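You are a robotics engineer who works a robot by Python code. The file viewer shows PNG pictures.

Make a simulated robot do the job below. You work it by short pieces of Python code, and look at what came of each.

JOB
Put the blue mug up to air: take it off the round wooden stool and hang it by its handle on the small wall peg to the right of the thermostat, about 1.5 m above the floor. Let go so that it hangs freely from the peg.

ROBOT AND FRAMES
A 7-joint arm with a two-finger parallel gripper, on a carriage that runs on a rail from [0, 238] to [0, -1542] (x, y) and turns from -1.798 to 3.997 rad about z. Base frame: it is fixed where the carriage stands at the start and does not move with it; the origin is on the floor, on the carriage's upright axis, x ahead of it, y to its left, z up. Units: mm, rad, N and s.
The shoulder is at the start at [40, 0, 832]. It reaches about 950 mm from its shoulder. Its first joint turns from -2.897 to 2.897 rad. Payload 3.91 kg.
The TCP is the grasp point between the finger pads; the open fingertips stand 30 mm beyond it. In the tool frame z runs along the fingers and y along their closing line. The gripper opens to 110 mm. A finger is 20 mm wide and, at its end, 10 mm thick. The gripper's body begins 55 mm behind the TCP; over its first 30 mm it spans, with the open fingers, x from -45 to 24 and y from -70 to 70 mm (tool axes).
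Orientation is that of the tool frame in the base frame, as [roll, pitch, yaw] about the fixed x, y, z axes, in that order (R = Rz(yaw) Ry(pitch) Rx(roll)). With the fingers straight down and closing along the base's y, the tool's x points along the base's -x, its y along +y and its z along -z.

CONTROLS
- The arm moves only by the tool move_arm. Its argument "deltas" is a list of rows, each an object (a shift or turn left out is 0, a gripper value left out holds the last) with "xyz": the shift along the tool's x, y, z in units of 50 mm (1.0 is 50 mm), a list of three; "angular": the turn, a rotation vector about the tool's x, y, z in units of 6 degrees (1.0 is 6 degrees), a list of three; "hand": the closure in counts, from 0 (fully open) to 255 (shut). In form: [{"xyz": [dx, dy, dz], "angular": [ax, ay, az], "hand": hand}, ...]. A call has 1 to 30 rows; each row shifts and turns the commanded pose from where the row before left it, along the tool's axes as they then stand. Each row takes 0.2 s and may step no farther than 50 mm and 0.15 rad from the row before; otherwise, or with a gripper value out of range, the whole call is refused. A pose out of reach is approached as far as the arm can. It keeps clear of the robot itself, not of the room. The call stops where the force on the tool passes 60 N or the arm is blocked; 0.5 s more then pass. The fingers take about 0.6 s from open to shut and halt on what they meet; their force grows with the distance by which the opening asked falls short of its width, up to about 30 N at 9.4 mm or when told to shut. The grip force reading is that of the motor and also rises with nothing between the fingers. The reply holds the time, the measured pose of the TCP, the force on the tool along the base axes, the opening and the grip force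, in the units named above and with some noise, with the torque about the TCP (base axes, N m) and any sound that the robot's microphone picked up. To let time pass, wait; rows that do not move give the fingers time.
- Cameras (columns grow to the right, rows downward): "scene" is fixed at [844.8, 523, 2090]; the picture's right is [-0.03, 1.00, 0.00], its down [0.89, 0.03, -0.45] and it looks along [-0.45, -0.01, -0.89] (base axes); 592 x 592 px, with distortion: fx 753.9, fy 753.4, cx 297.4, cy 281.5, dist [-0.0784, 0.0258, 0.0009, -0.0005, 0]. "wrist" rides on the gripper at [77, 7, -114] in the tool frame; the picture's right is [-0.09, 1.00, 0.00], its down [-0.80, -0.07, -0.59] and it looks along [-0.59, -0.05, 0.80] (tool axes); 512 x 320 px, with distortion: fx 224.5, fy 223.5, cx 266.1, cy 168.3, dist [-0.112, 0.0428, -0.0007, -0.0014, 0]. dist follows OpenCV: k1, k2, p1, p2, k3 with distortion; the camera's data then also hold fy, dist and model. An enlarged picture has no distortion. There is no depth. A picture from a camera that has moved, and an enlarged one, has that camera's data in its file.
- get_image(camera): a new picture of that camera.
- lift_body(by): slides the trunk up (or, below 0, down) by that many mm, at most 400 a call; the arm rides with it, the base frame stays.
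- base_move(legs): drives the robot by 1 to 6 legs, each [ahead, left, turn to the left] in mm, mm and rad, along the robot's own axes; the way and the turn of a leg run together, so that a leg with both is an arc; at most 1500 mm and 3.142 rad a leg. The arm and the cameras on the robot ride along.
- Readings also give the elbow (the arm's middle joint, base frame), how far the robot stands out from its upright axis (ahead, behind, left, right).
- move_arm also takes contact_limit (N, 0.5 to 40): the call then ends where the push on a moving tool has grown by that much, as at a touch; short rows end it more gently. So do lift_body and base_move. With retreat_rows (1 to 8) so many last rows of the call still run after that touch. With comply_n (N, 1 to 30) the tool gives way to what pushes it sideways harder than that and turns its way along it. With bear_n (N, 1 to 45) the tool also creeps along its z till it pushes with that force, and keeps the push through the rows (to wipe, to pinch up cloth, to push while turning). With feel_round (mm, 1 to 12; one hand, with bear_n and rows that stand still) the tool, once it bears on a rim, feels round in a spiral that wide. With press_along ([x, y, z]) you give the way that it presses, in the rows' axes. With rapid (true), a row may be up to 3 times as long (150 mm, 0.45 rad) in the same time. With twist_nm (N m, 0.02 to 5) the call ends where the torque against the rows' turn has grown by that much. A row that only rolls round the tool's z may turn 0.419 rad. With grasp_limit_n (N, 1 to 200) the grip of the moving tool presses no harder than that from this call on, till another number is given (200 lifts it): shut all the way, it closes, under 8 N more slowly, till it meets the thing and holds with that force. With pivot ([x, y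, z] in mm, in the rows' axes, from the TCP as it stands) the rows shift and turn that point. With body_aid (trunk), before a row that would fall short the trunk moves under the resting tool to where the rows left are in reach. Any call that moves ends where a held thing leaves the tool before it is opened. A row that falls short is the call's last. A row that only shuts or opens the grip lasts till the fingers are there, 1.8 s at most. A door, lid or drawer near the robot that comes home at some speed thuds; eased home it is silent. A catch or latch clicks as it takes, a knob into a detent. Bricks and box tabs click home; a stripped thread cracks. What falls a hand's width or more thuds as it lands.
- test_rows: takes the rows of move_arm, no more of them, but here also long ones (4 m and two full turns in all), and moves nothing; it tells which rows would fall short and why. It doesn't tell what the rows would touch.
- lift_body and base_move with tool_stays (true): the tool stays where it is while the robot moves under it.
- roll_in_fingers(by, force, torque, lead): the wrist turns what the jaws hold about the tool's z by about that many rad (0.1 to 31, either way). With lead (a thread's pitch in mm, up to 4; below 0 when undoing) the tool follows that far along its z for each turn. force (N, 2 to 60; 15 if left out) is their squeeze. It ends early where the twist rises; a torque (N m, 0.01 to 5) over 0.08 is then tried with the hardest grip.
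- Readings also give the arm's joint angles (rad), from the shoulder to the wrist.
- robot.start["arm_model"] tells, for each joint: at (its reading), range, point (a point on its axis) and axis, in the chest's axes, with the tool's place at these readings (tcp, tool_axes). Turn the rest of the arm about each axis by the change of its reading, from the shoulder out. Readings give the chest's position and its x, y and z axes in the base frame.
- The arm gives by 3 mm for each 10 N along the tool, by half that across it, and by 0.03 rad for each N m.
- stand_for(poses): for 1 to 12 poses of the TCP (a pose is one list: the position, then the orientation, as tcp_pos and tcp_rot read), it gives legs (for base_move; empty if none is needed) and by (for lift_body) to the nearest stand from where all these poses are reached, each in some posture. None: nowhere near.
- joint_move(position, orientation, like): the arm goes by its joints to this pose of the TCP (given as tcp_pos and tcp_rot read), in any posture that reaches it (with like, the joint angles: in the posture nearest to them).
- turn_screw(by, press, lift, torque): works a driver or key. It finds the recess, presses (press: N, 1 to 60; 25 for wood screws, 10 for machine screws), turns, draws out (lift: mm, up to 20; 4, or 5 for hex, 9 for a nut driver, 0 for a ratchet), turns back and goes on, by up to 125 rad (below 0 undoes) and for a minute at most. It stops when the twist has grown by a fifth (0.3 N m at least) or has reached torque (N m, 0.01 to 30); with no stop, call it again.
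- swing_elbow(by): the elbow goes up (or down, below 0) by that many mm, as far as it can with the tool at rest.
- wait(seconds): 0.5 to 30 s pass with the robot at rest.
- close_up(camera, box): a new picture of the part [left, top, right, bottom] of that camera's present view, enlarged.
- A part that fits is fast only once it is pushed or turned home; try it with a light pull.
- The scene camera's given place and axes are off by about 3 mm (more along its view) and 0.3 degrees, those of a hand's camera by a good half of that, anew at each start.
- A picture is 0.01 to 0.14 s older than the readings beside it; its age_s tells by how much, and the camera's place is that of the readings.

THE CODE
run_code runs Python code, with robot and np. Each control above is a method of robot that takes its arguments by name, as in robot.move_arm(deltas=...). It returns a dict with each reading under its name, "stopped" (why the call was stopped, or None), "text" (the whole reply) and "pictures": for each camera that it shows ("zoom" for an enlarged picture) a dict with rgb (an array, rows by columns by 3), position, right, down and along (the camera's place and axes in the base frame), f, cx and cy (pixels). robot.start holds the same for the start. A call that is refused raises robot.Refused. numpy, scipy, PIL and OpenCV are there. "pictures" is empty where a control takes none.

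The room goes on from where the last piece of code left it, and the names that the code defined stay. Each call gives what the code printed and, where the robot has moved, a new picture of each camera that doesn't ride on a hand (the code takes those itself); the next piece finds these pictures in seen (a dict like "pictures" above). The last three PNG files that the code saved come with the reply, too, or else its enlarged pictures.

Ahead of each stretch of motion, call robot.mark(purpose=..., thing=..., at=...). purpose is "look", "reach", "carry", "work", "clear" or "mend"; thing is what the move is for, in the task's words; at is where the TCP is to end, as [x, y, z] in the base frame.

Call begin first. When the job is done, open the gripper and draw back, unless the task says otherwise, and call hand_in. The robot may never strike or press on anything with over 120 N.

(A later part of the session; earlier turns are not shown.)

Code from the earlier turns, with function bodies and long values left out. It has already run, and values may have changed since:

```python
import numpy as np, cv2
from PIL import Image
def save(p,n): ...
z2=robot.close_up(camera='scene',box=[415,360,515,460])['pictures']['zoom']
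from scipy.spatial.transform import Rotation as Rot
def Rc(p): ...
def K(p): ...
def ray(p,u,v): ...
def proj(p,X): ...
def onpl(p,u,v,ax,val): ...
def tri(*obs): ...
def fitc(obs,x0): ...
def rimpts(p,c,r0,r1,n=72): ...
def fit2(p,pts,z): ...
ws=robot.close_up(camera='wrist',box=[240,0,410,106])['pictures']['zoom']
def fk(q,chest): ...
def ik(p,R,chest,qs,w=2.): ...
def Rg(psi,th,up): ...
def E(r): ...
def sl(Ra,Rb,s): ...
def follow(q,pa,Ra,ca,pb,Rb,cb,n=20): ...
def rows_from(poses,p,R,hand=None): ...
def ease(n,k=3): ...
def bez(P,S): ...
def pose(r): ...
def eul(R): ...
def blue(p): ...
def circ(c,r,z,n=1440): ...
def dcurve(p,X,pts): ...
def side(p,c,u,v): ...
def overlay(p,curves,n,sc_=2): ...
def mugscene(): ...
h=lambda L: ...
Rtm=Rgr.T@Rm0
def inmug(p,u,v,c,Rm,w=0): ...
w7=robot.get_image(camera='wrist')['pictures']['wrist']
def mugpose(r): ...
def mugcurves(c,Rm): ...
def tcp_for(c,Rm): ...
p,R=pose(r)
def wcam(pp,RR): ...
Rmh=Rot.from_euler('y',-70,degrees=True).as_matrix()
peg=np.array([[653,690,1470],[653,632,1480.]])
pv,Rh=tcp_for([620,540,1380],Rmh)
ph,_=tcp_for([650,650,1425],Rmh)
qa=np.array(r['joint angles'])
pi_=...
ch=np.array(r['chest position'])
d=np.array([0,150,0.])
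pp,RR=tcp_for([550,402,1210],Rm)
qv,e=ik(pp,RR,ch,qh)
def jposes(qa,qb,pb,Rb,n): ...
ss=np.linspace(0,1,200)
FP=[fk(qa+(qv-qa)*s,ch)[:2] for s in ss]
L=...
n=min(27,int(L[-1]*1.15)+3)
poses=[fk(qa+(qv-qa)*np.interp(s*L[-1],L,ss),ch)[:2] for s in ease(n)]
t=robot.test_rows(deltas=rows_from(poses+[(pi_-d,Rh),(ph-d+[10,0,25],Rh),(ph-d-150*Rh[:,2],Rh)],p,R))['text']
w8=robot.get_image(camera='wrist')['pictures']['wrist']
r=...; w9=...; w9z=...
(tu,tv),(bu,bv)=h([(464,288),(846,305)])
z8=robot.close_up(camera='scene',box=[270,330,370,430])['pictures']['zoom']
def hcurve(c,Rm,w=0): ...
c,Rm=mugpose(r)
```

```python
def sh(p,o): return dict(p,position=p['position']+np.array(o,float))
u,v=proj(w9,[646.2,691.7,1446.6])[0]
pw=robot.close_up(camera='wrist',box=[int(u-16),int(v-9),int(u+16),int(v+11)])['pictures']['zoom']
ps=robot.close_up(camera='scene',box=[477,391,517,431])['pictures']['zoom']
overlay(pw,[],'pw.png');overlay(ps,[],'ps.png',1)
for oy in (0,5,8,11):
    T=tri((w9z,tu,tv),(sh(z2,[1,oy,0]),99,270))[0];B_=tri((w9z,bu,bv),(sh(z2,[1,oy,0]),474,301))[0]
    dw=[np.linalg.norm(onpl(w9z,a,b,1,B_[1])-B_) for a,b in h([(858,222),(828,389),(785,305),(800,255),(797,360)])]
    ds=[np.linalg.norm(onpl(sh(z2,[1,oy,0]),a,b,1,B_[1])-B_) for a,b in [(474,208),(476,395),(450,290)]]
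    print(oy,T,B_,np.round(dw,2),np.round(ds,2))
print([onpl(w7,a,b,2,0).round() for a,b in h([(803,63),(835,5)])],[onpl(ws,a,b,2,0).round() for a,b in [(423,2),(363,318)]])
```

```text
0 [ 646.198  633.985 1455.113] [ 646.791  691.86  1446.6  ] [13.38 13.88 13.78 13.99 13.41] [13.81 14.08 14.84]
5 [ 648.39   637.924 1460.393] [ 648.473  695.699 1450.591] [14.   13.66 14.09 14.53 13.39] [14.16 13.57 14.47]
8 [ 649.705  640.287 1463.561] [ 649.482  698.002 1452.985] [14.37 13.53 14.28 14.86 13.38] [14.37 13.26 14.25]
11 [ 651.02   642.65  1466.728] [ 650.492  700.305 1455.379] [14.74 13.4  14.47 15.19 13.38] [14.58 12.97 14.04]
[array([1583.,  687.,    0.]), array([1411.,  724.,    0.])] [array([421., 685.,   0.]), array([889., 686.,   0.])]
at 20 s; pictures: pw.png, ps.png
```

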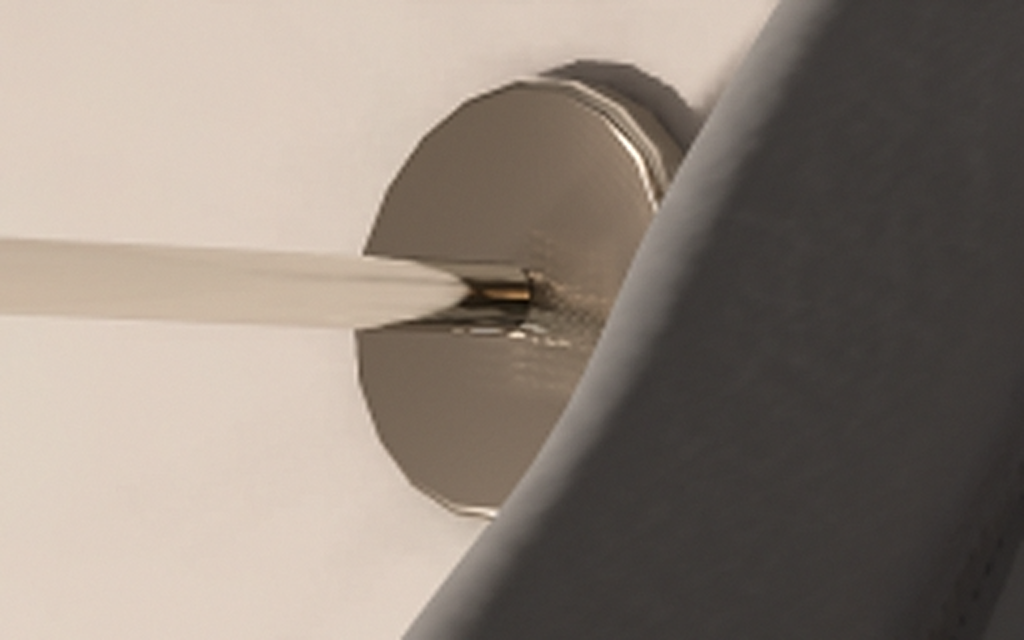

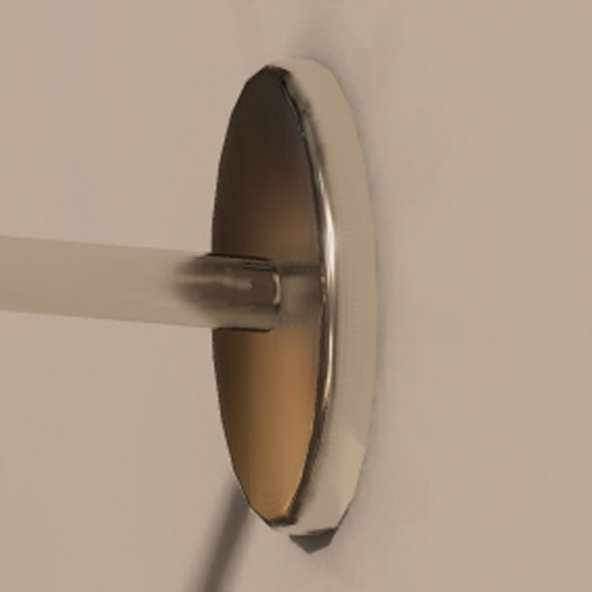

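```python
hole=np.array([57,0,14.])
p,R=pose(r)
c1=np.array([649.7,619,1463])-Rmh@hole;p1,Rh=tcp_for(c1,Rmh)
S=ease(9);P=bez([p,p1+[-8,-45,-8],p1],S)
poses=[(P[i],sl(R,Rh,S[i])) for i in range(len(S))]
t=robot.test_rows(deltas=rows_from(poses+[(p1+[0,42,0],Rh),(p1+[0,42,-15]-150*Rh[:,2],Rh)],p,R))['text'];print(t)
assert 'every row' in t
robot.mark(purpose='carry',thing='blue mug',at=(p1+[0,37,-10]).tolist())
r=robot.move_arm(deltas=rows_from(poses,p,R)+[{},{}]);print(r['text']);print(p1,eul(Rh))
z9=robot.close_up(camera='scene',box=[345,320,515,490])['pictures']['zoom']
c,Rm=mugpose(r);print(c,c+Rm@hole)
overlay(sh(z9,[1,9,0]),mugcurves(c,Rm)+[hcurve(c,Rm),[c+Rm@hole]],'z9.png')
w10=robot.get_image(camera='wrist')['pictures']['wrist'];peg=np.array([[649.5,698,1453],[649.7,640.3,1463.6]]);overlay(w10,mugcurves(c,Rm)+[peg],'w10.png')
```

```text
every row is in reach
time_s: 22.9
tcp_pos: [627.8, 608.8, 1403.6]
tcp_rot: [-1.431, 0.631, -0.839]
ft_force: [-0.2, -0.2, -2.5]
mean force: [-0.14, 0.02, -2.96]
ft_torque: [-0.05, 0.03, 0.01]
finger_gap: 77.8
finger_force: 30.4
joint angles: [-1.368, 0.653, -1.101, 1.484, -0.354, -0.524, -0.014]
elbow: [124.5, 382.5, 1426.0]
joints allow a turn about the tool's z of: [6.283, -4.712]
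trunk travel left (down, up): [-577.0, 13.0]
robot x, y, heading: [-0.9, 148.6, -0.0]
stands out: [672.0, 209.0, 508.0, 1901.0]
chest position: [1.1, 149.9, 1131.3]
chest axes: [[1.0, 0.0015, -0.0001], [-0.0015, 1.0, 0.0], [0.0001, 0.0, 1.0]]
[ 627.523  609.496 1403.532] [-1.433  0.635 -0.838]
[ 643.655  618.267 1404.767] [ 649.745  618.361 1463.144]
at 23 s; pictures: scene, z9.png, w10.png
```

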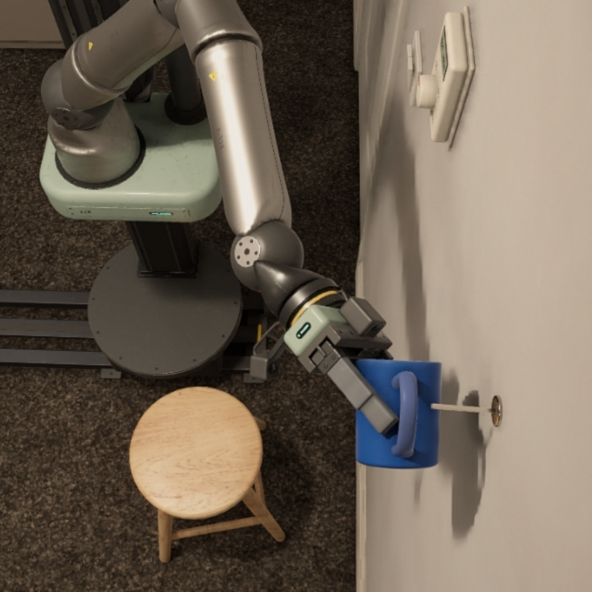

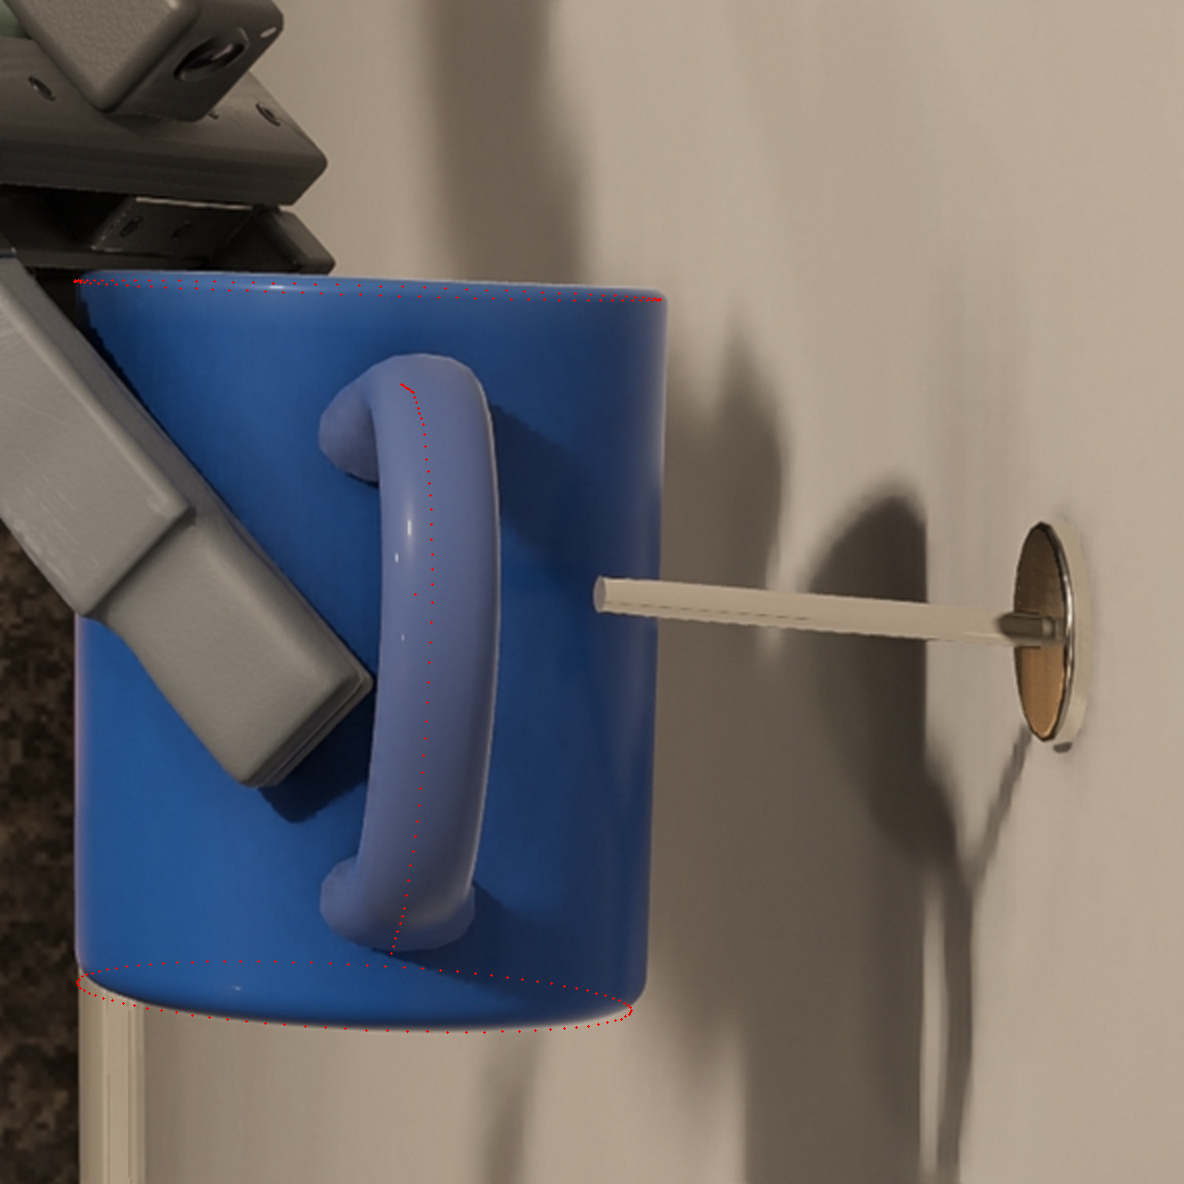

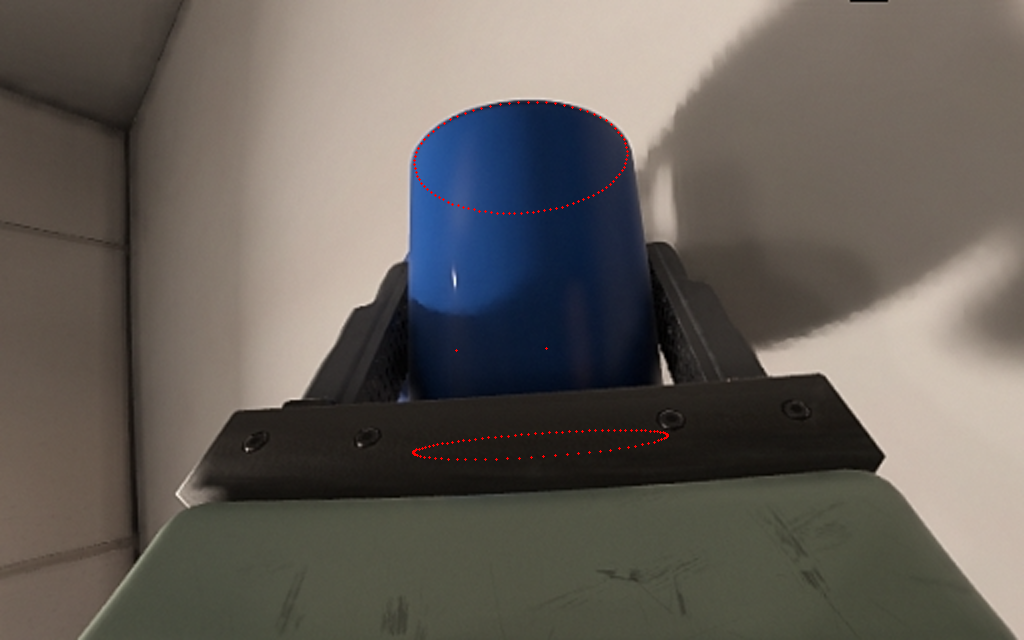

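```python
p,R=pose(r)
c2=np.array([649.9,657.5,1462])-Rmh@hole;p2,_=tcp_for(c2,Rmh)
poses=[(p+(p2-p)*s,sl(R,Rh,s)) for s in np.linspace(0,1,9)[1:]]
robot.mark(purpose='carry',thing='blue mug',at=(p2+[0,0,-11]).tolist())
r=robot.move_arm(deltas=rows_from(poses,p,R),contact_limit=3.5);print(r['text'])
z10=robot.close_up(camera='scene',box=[365,320,535,490])['pictures']['zoom']
c,Rm=mugpose(r);print(c,c+Rm@hole)
overlay(sh(z10,[1,8.5,0]),mugcurves(c,Rm)+[[c+Rm@hole]],'z10.png')
w11=robot.get_image(camera='wrist')['pictures']['wrist'];overlay(w11,mugcurves(c,Rm)+[peg],'w11.png')
```

```text
time_s: 24.9
tcp_pos: [627.7, 649.1, 1402.0]
tcp_rot: [-1.434, 0.636, -0.837]
ft_force: [-0.2, 0.2, -2.3]
ft_torque: [-0.02, 0.03, -0.01]
finger_gap: 77.8
finger_force: 30.4
joint angles: [-1.368, 0.724, -1.096, 1.381, -0.312, -0.452, 0.014]
elbow: [125.1, 402.2, 1405.2]
joints allow a turn about the tool's z of: [6.283, -4.712]
trunk travel left (down, up): [-577.0, 13.0]
robot x, y, heading: [-0.9, 148.6, -0.0]
stands out: [671.0, 209.0, 548.0, 1901.0]
chest position: [1.0, 149.9, 1131.2]
chest axes: [[1.0, 0.0015, 0.0], [-0.0015, 1.0, 0.0], [0.0, 0.0, 1.0]]
[ 643.525  658.624 1403.105] [ 649.915  658.62  1461.451]
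at 25 s; pictures: scene, z10.png, w11.png
```

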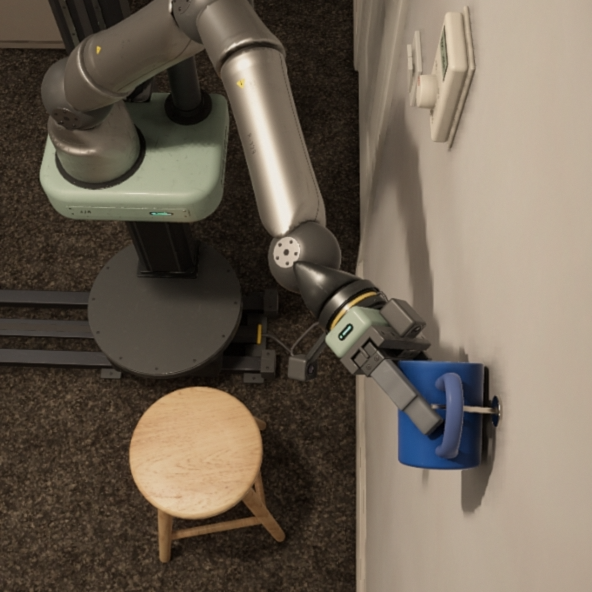

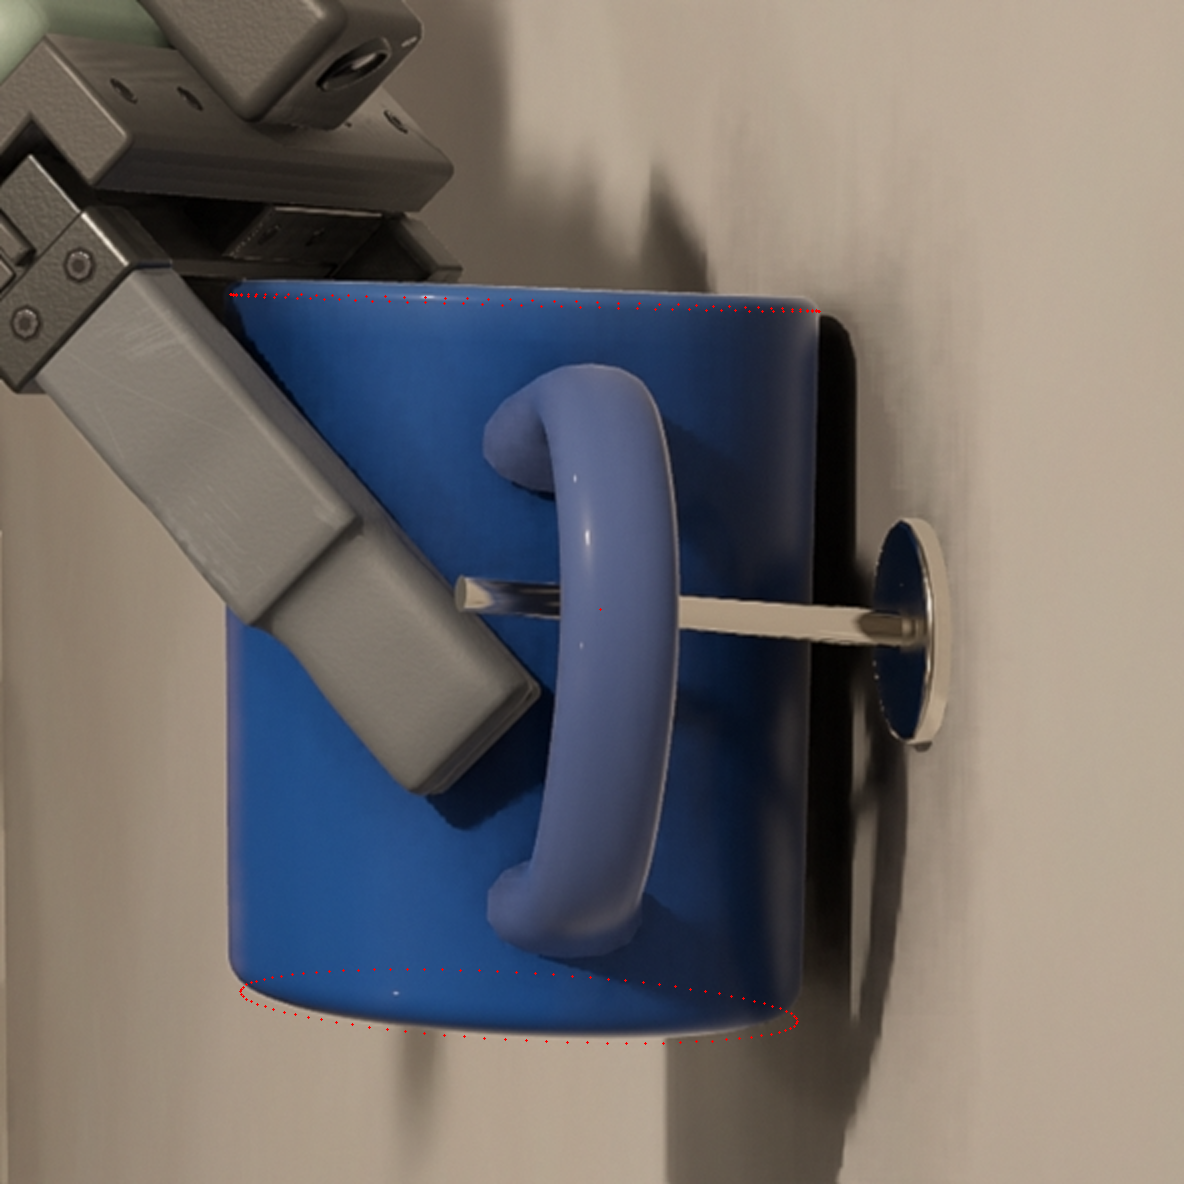

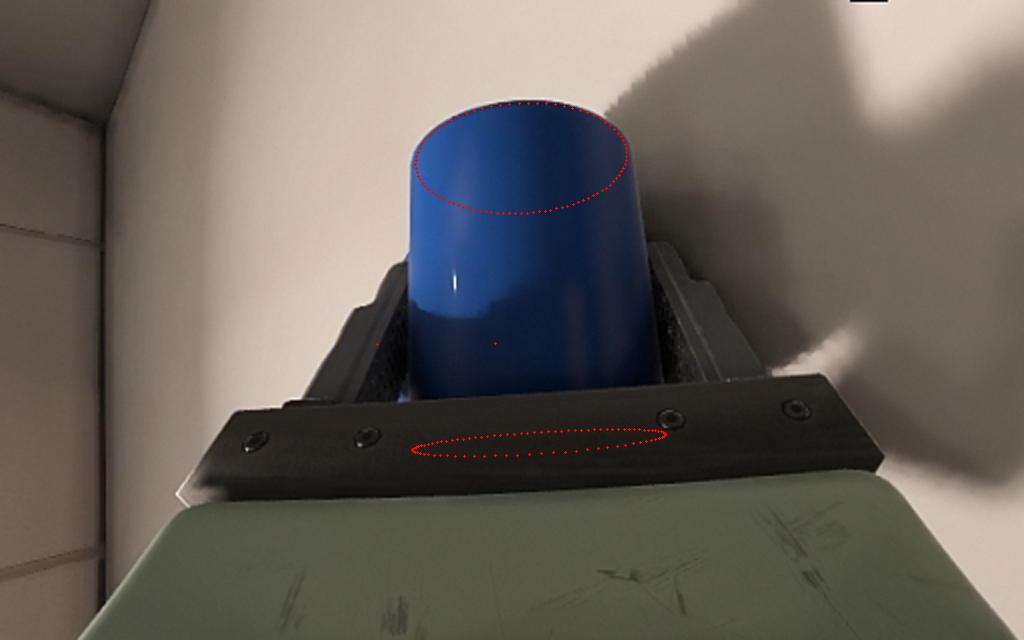

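```python
p,R=pose(r)
poses=[(p+[min(4.5,1.5*i),0,-1.3*i],R) for i in range(1,17)]
robot.mark(purpose='carry',thing='blue mug',at=(p+[4.5,0,-11]).tolist())
r=robot.move_arm(deltas=rows_from(poses,p,R),contact_limit=2.2);print(r['text'])
r=robot.wait(seconds=.5);print(r['mean force'],r['tcp_pos'])
z11=robot.close_up(camera='scene',box=[365,320,535,490])['pictures']['zoom']
c,Rm=mugpose(r);print(c,Rm.T@(np.array([649.9,658.5,1460.8])-c))
overlay(sh(z11,[1,8.5,0]),mugcurves(c,Rm),'z11.png')
```

```text
time_s: 27.4
tcp_pos: [632.2, 648.0, 1391.4]
tcp_rot: [-1.435, 0.637, -0.839]
ft_force: [-0.6, 0.4, -2.2]
ft_torque: [-0.01, 0.06, 0.0]
finger_gap: 77.8
finger_force: 29.6
joint angles: [-1.356, 0.742, -1.093, 1.382, -0.295, -0.468, 0.009]
elbow: [129.6, 408.6, 1401.0]
joints allow a turn about the tool's z of: [6.283, -4.712]
trunk travel left (down, up): [-577.0, 13.0]
robot x, y, heading: [-0.9, 148.6, -0.0]
stands out: [676.0, 209.0, 548.0, 1901.0]
chest position: [1.1, 150.0, 1131.1]
chest axes: [[1.0, 0.0015, -0.0002], [-0.0015, 1.0, -0.0001], [0.0002, 0.0001, 1.0]]
stopped in row 10: the force on the tool changed by as much as was asked; the commanded pose now lies on the row's line, as far along as the tool got
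[0.22, 0.07, -2.85] [631.1, 646.8, 1394.0]
[ 646.949  656.283 1395.12 ] [62.72   2.271 19.71 ]
at 28 s; pictures: scene, z11.png
```

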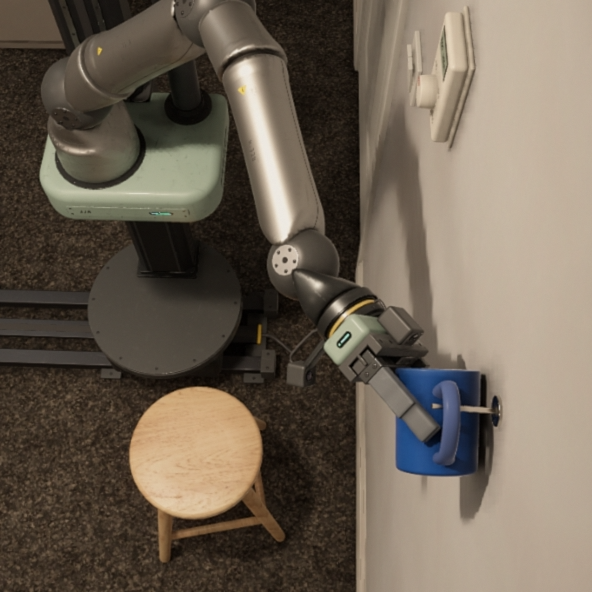

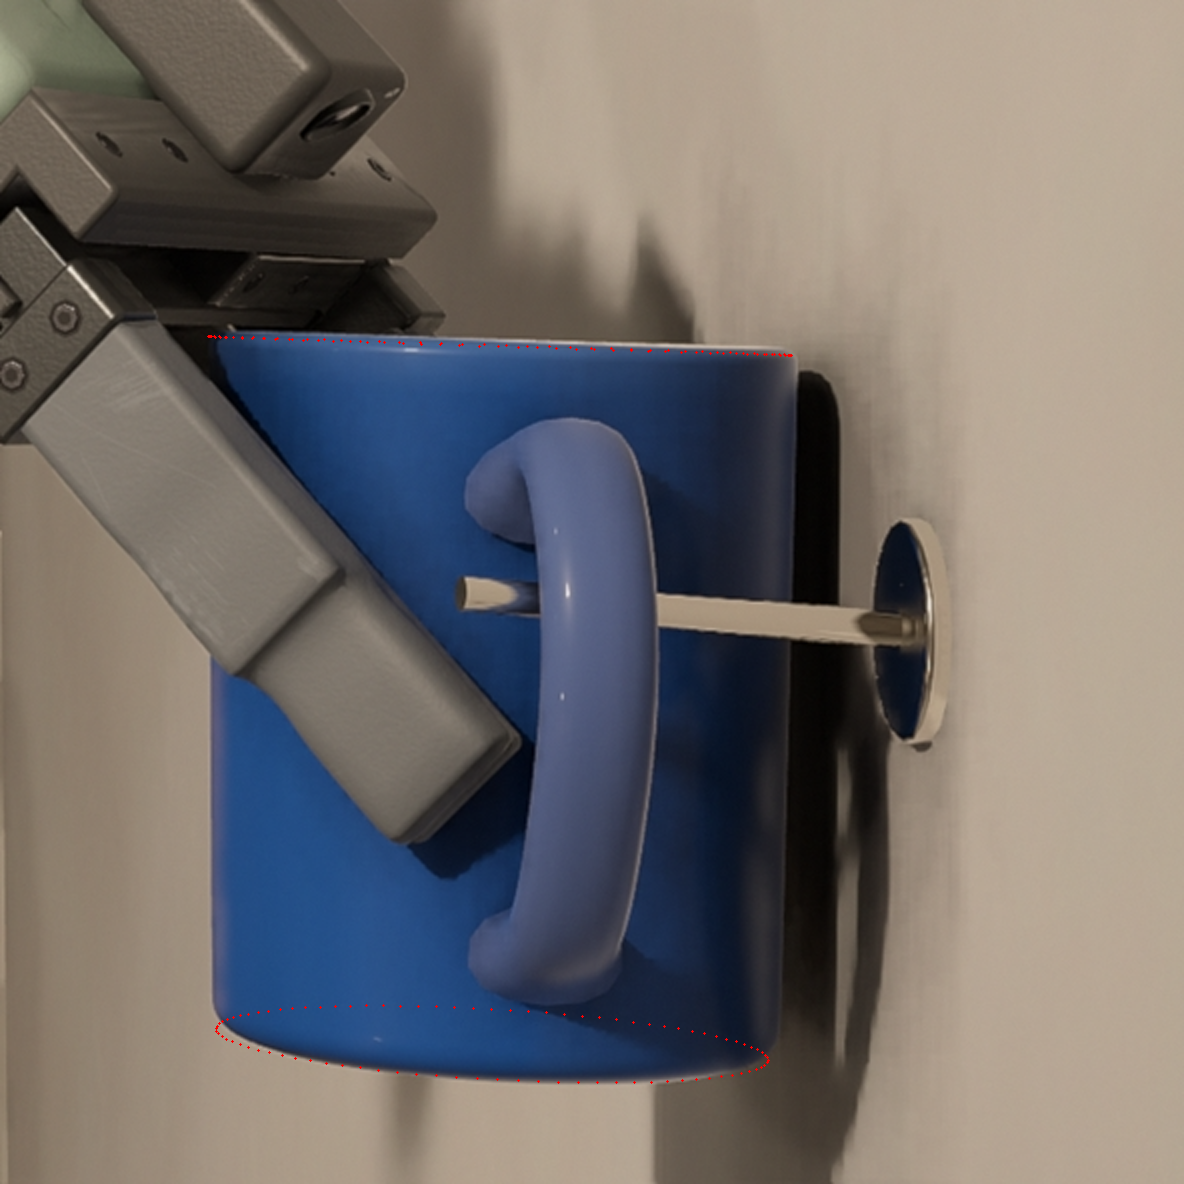

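```python
p,R=pose(r)
robot.mark(purpose='carry',thing='blue mug',at=(p+[0,1.2,-1.3]).tolist())
r=robot.move_arm(deltas=rows_from([(p+[0,1.2,-1.3],R)],p,R)+[{},{},{}]);print(r['text'])
```

```text
time_s: 28.8
tcp_pos: [631.4, 648.5, 1392.6]
tcp_rot: [-1.43, 0.638, -0.836]
ft_force: [0.0, 0.4, 1.9]
mean force: [0.62, -0.58, 0.84]
ft_torque: [0.0, 0.05, -0.02]
finger_gap: 77.8
finger_force: 30.4
joint angles: [-1.36, 0.745, -1.098, 1.386, -0.286, -0.473, 0.005]
elbow: [128.9, 406.6, 1398.0]
joints allow a turn about the tool's z of: [6.283, -4.712]
trunk travel left (down, up): [-577.0, 13.0]
robot x, y, heading: [-0.9, 148.6, -0.0]
stands out: [675.0, 209.0, 547.0, 1901.0]
chest position: [0.9, 149.8, 1131.2]
chest axes: [[1.0, 0.0015, 0.0], [-0.0015, 1.0, 0.0001], [0.0, -0.0001, 1.0]]
at 29 s; pictures: scene
```

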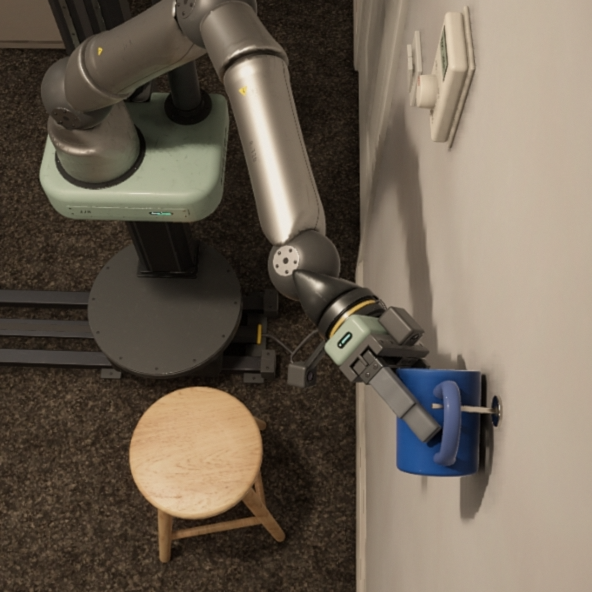

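```python
p,R=pose(r)
robot.mark(purpose='clear',thing='blue mug',at=(p-150*R[:,2]).tolist())
r=robot.move_arm(deltas=[{'hand':42},{},{}]);print(r['text'])
z12=robot.close_up(camera='scene',box=[365,320,535,490])['pictures']['zoom'];save(z12,'z12.png')
w12=robot.get_image(camera='wrist')['pictures']['wrist'];overlay(w12,mugcurves(*mugpose(r)),'w12.png')
```

```text
time_s: 30.2
tcp_pos: [631.8, 644.3, 1393.7]
tcp_rot: [-1.428, 0.635, -0.838]
ft_force: [-0.2, -3.9, 3.5]
mean force: [-0.27, -3.6, 2.63]
ft_torque: [-0.01, -0.01, -0.04]
finger_gap: 90.9
finger_force: 0.0
joint angles: [-1.36, 0.74, -1.098, 1.389, -0.288, -0.473, 0.003]
elbow: [128.3, 406.6, 1405.0]
joints allow a turn about the tool's z of: [6.283, -4.712]
trunk travel left (down, up): [-577.0, 13.0]
robot x, y, heading: [-0.9, 148.6, -0.0]
stands out: [677.0, 209.0, 548.0, 1901.0]
chest position: [-0.4, 148.5, 1132.5]
chest axes: [[1.0, 0.0015, 0.0002], [-0.0015, 1.0, 0.0006], [-0.0002, -0.0006, 1.0]]
at 30 s; pictures: scene, z12.png, w12.png
```

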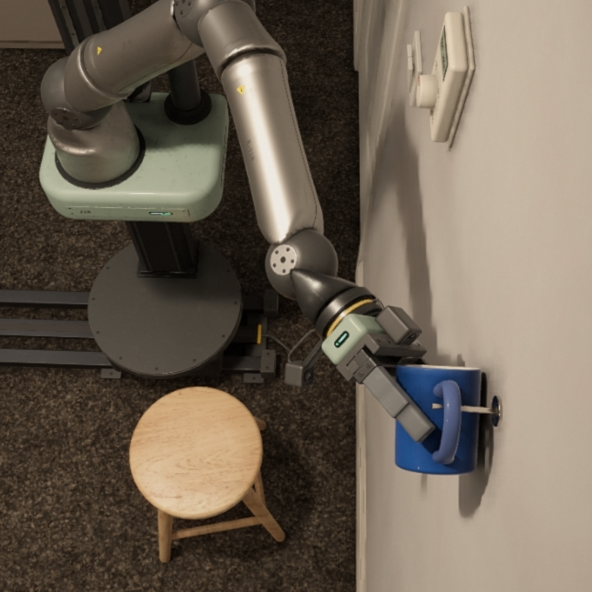

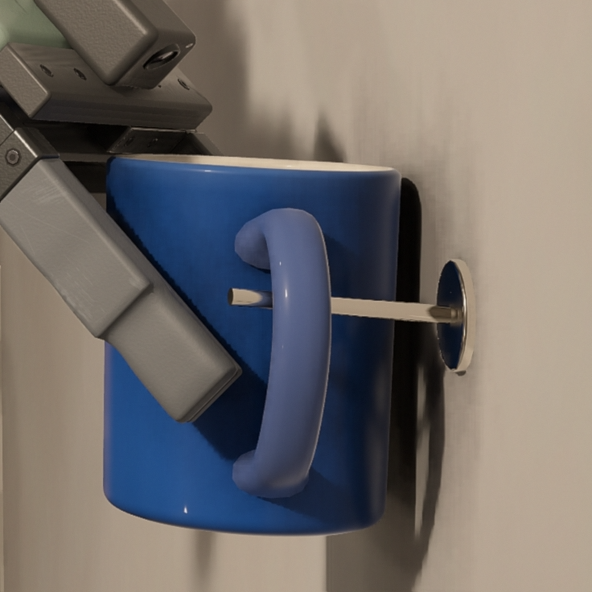

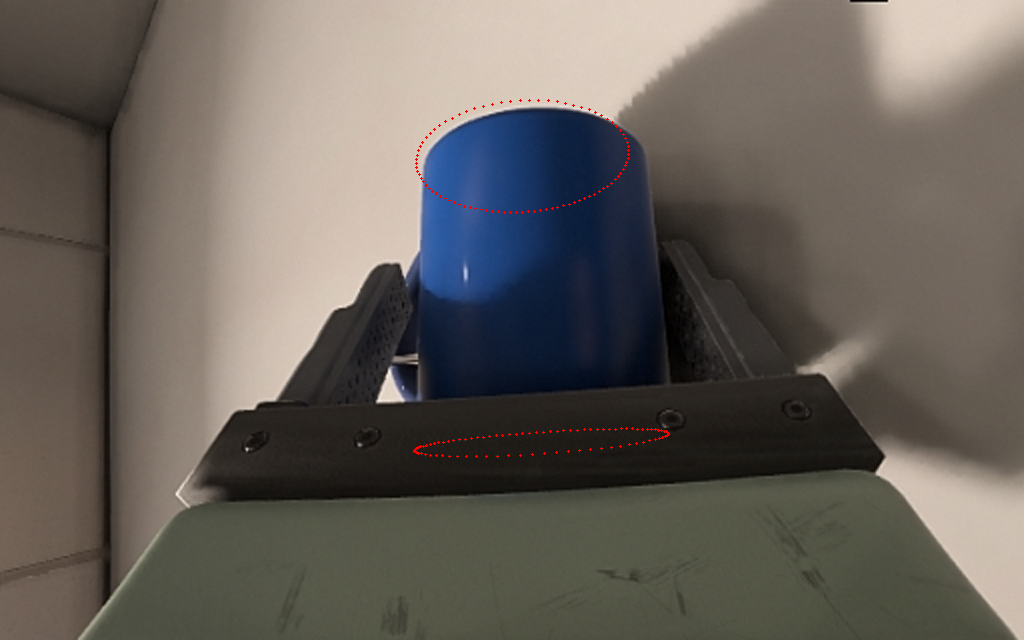

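```python
rows=[{'xyz':[0,.02,-.08]},{'xyz':[0,.02,-.14]},{'xyz':[0,0,-.22],'hand':20},{'xyz':[0,0,-.36],'hand':0},{'xyz':[0,0,-.6]},{'xyz':[0,0,-.75]},{'xyz':[0,0,-.6]},{'xyz':[0,0,-.25]}]
t=robot.test_rows(deltas=rows)['text'];print(t);assert 'every row' in t
r=robot.move_arm(deltas=rows);print(r['text'])
za=robot.close_up(camera='scene',box=[365,320,535,490])['pictures']['zoom']
r=robot.wait(seconds=2.5);print(r['text'])
z13=robot.close_up(camera='scene',box=[365,320,535,490])['pictures']['zoom']
Image.fromarray(np.hstack([za['rgb'],z13['rgb']]).astype('uint8')).save('z13.png')
w13=robot.close_up(camera='wrist',box=[130,10,386,170])['pictures']['zoom'];overlay(w13,[],'w13.png')
```

```text
every row is in reach
time_s: 33.0
tcp_pos: [512.4, 559.4, 1372.7]
tcp_rot: [-1.434, 0.639, -0.841]
ft_force: [-0.2, 0.4, 0.5]
ft_torque: [0.02, 0.01, 0.0]
finger_gap: 109.9
finger_force: 0.2
joint angles: [-1.871, 0.508, -1.431, 1.96, -0.176, -0.661, -0.264]
elbow: [21.7, 338.7, 1462.4]
joints allow a turn about the tool's z of: [4.014, -0.349]
trunk travel left (down, up): [-577.0, 13.0]
robot x, y, heading: [-0.9, 148.6, -0.0]
stands out: [560.0, 209.0, 468.0, 1901.0]
chest position: [-1.4, 149.8, 1132.7]
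chest axes: [[1.0, 0.0015, 0.0], [-0.0015, 1.0, -0.0001], [0.0, 0.0001, 1.0]]
time_s: 35.5
tcp_pos: [512.4, 559.2, 1372.7]
tcp_rot: [-1.434, 0.639, -0.841]
ft_force: [0.1, -0.1, -1.2]
mean force: [-0.05, -0.08, -0.01]
ft_torque: [-0.01, -0.03, 0.0]
finger_gap: 109.9
finger_force: 0.2
joint angles: [-1.871, 0.508, -1.431, 1.96, -0.176, -0.661, -0.264]
elbow: [21.7, 338.7, 1462.4]
trunk travel left (down, up): [-577.0, 13.0]
robot x, y, heading: [-0.9, 148.6, -0.0]
stands out: [560.0, 209.0, 468.0, 1901.0]
chest position: [-1.4, 149.7, 1132.7]
chest axes: [[1.0, 0.0015, 0.0], [-0.0015, 1.0, 0.0], [0.0, 0.0, 1.0]]
at 36 s; pictures: scene, z13.png, w13.png
```

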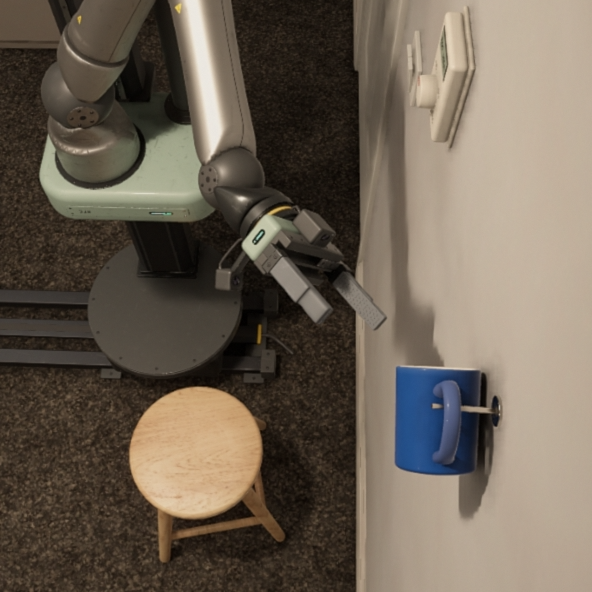

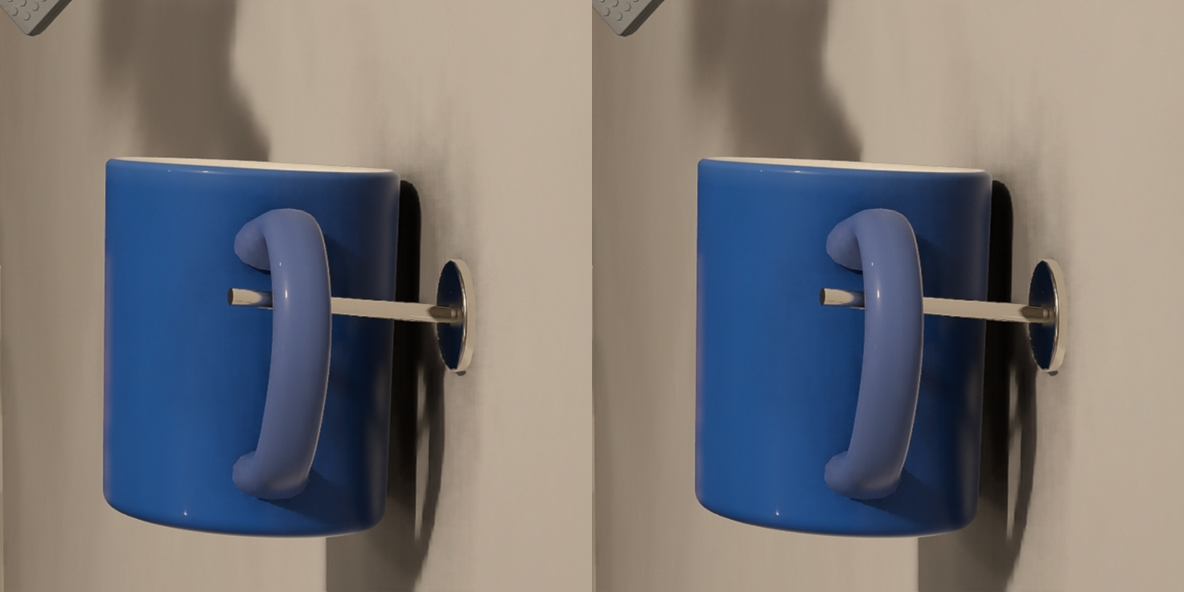

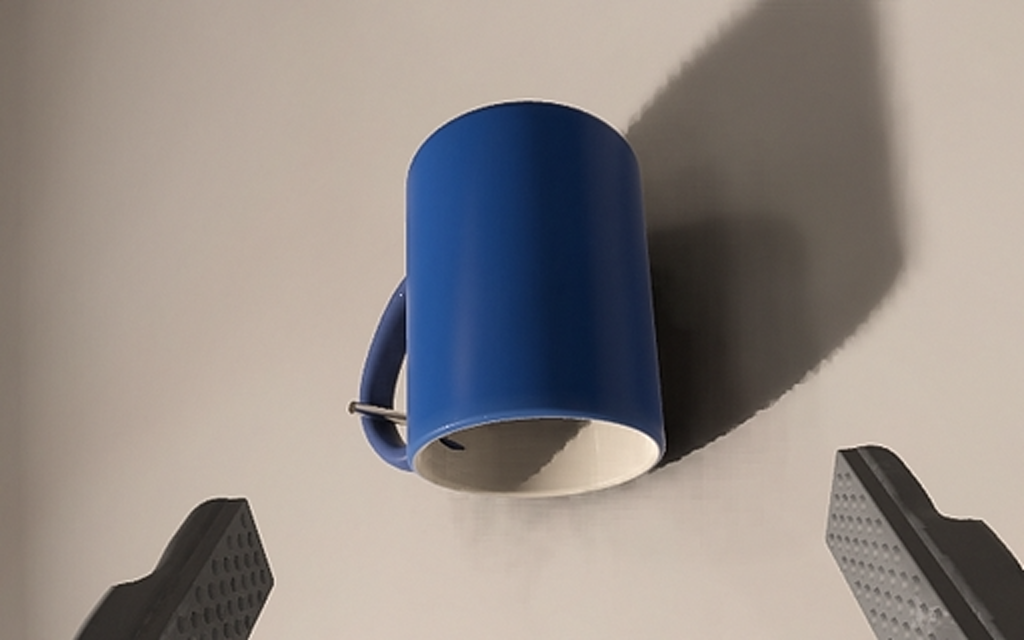

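Request:
hand_in()

```text
Handed in.
```

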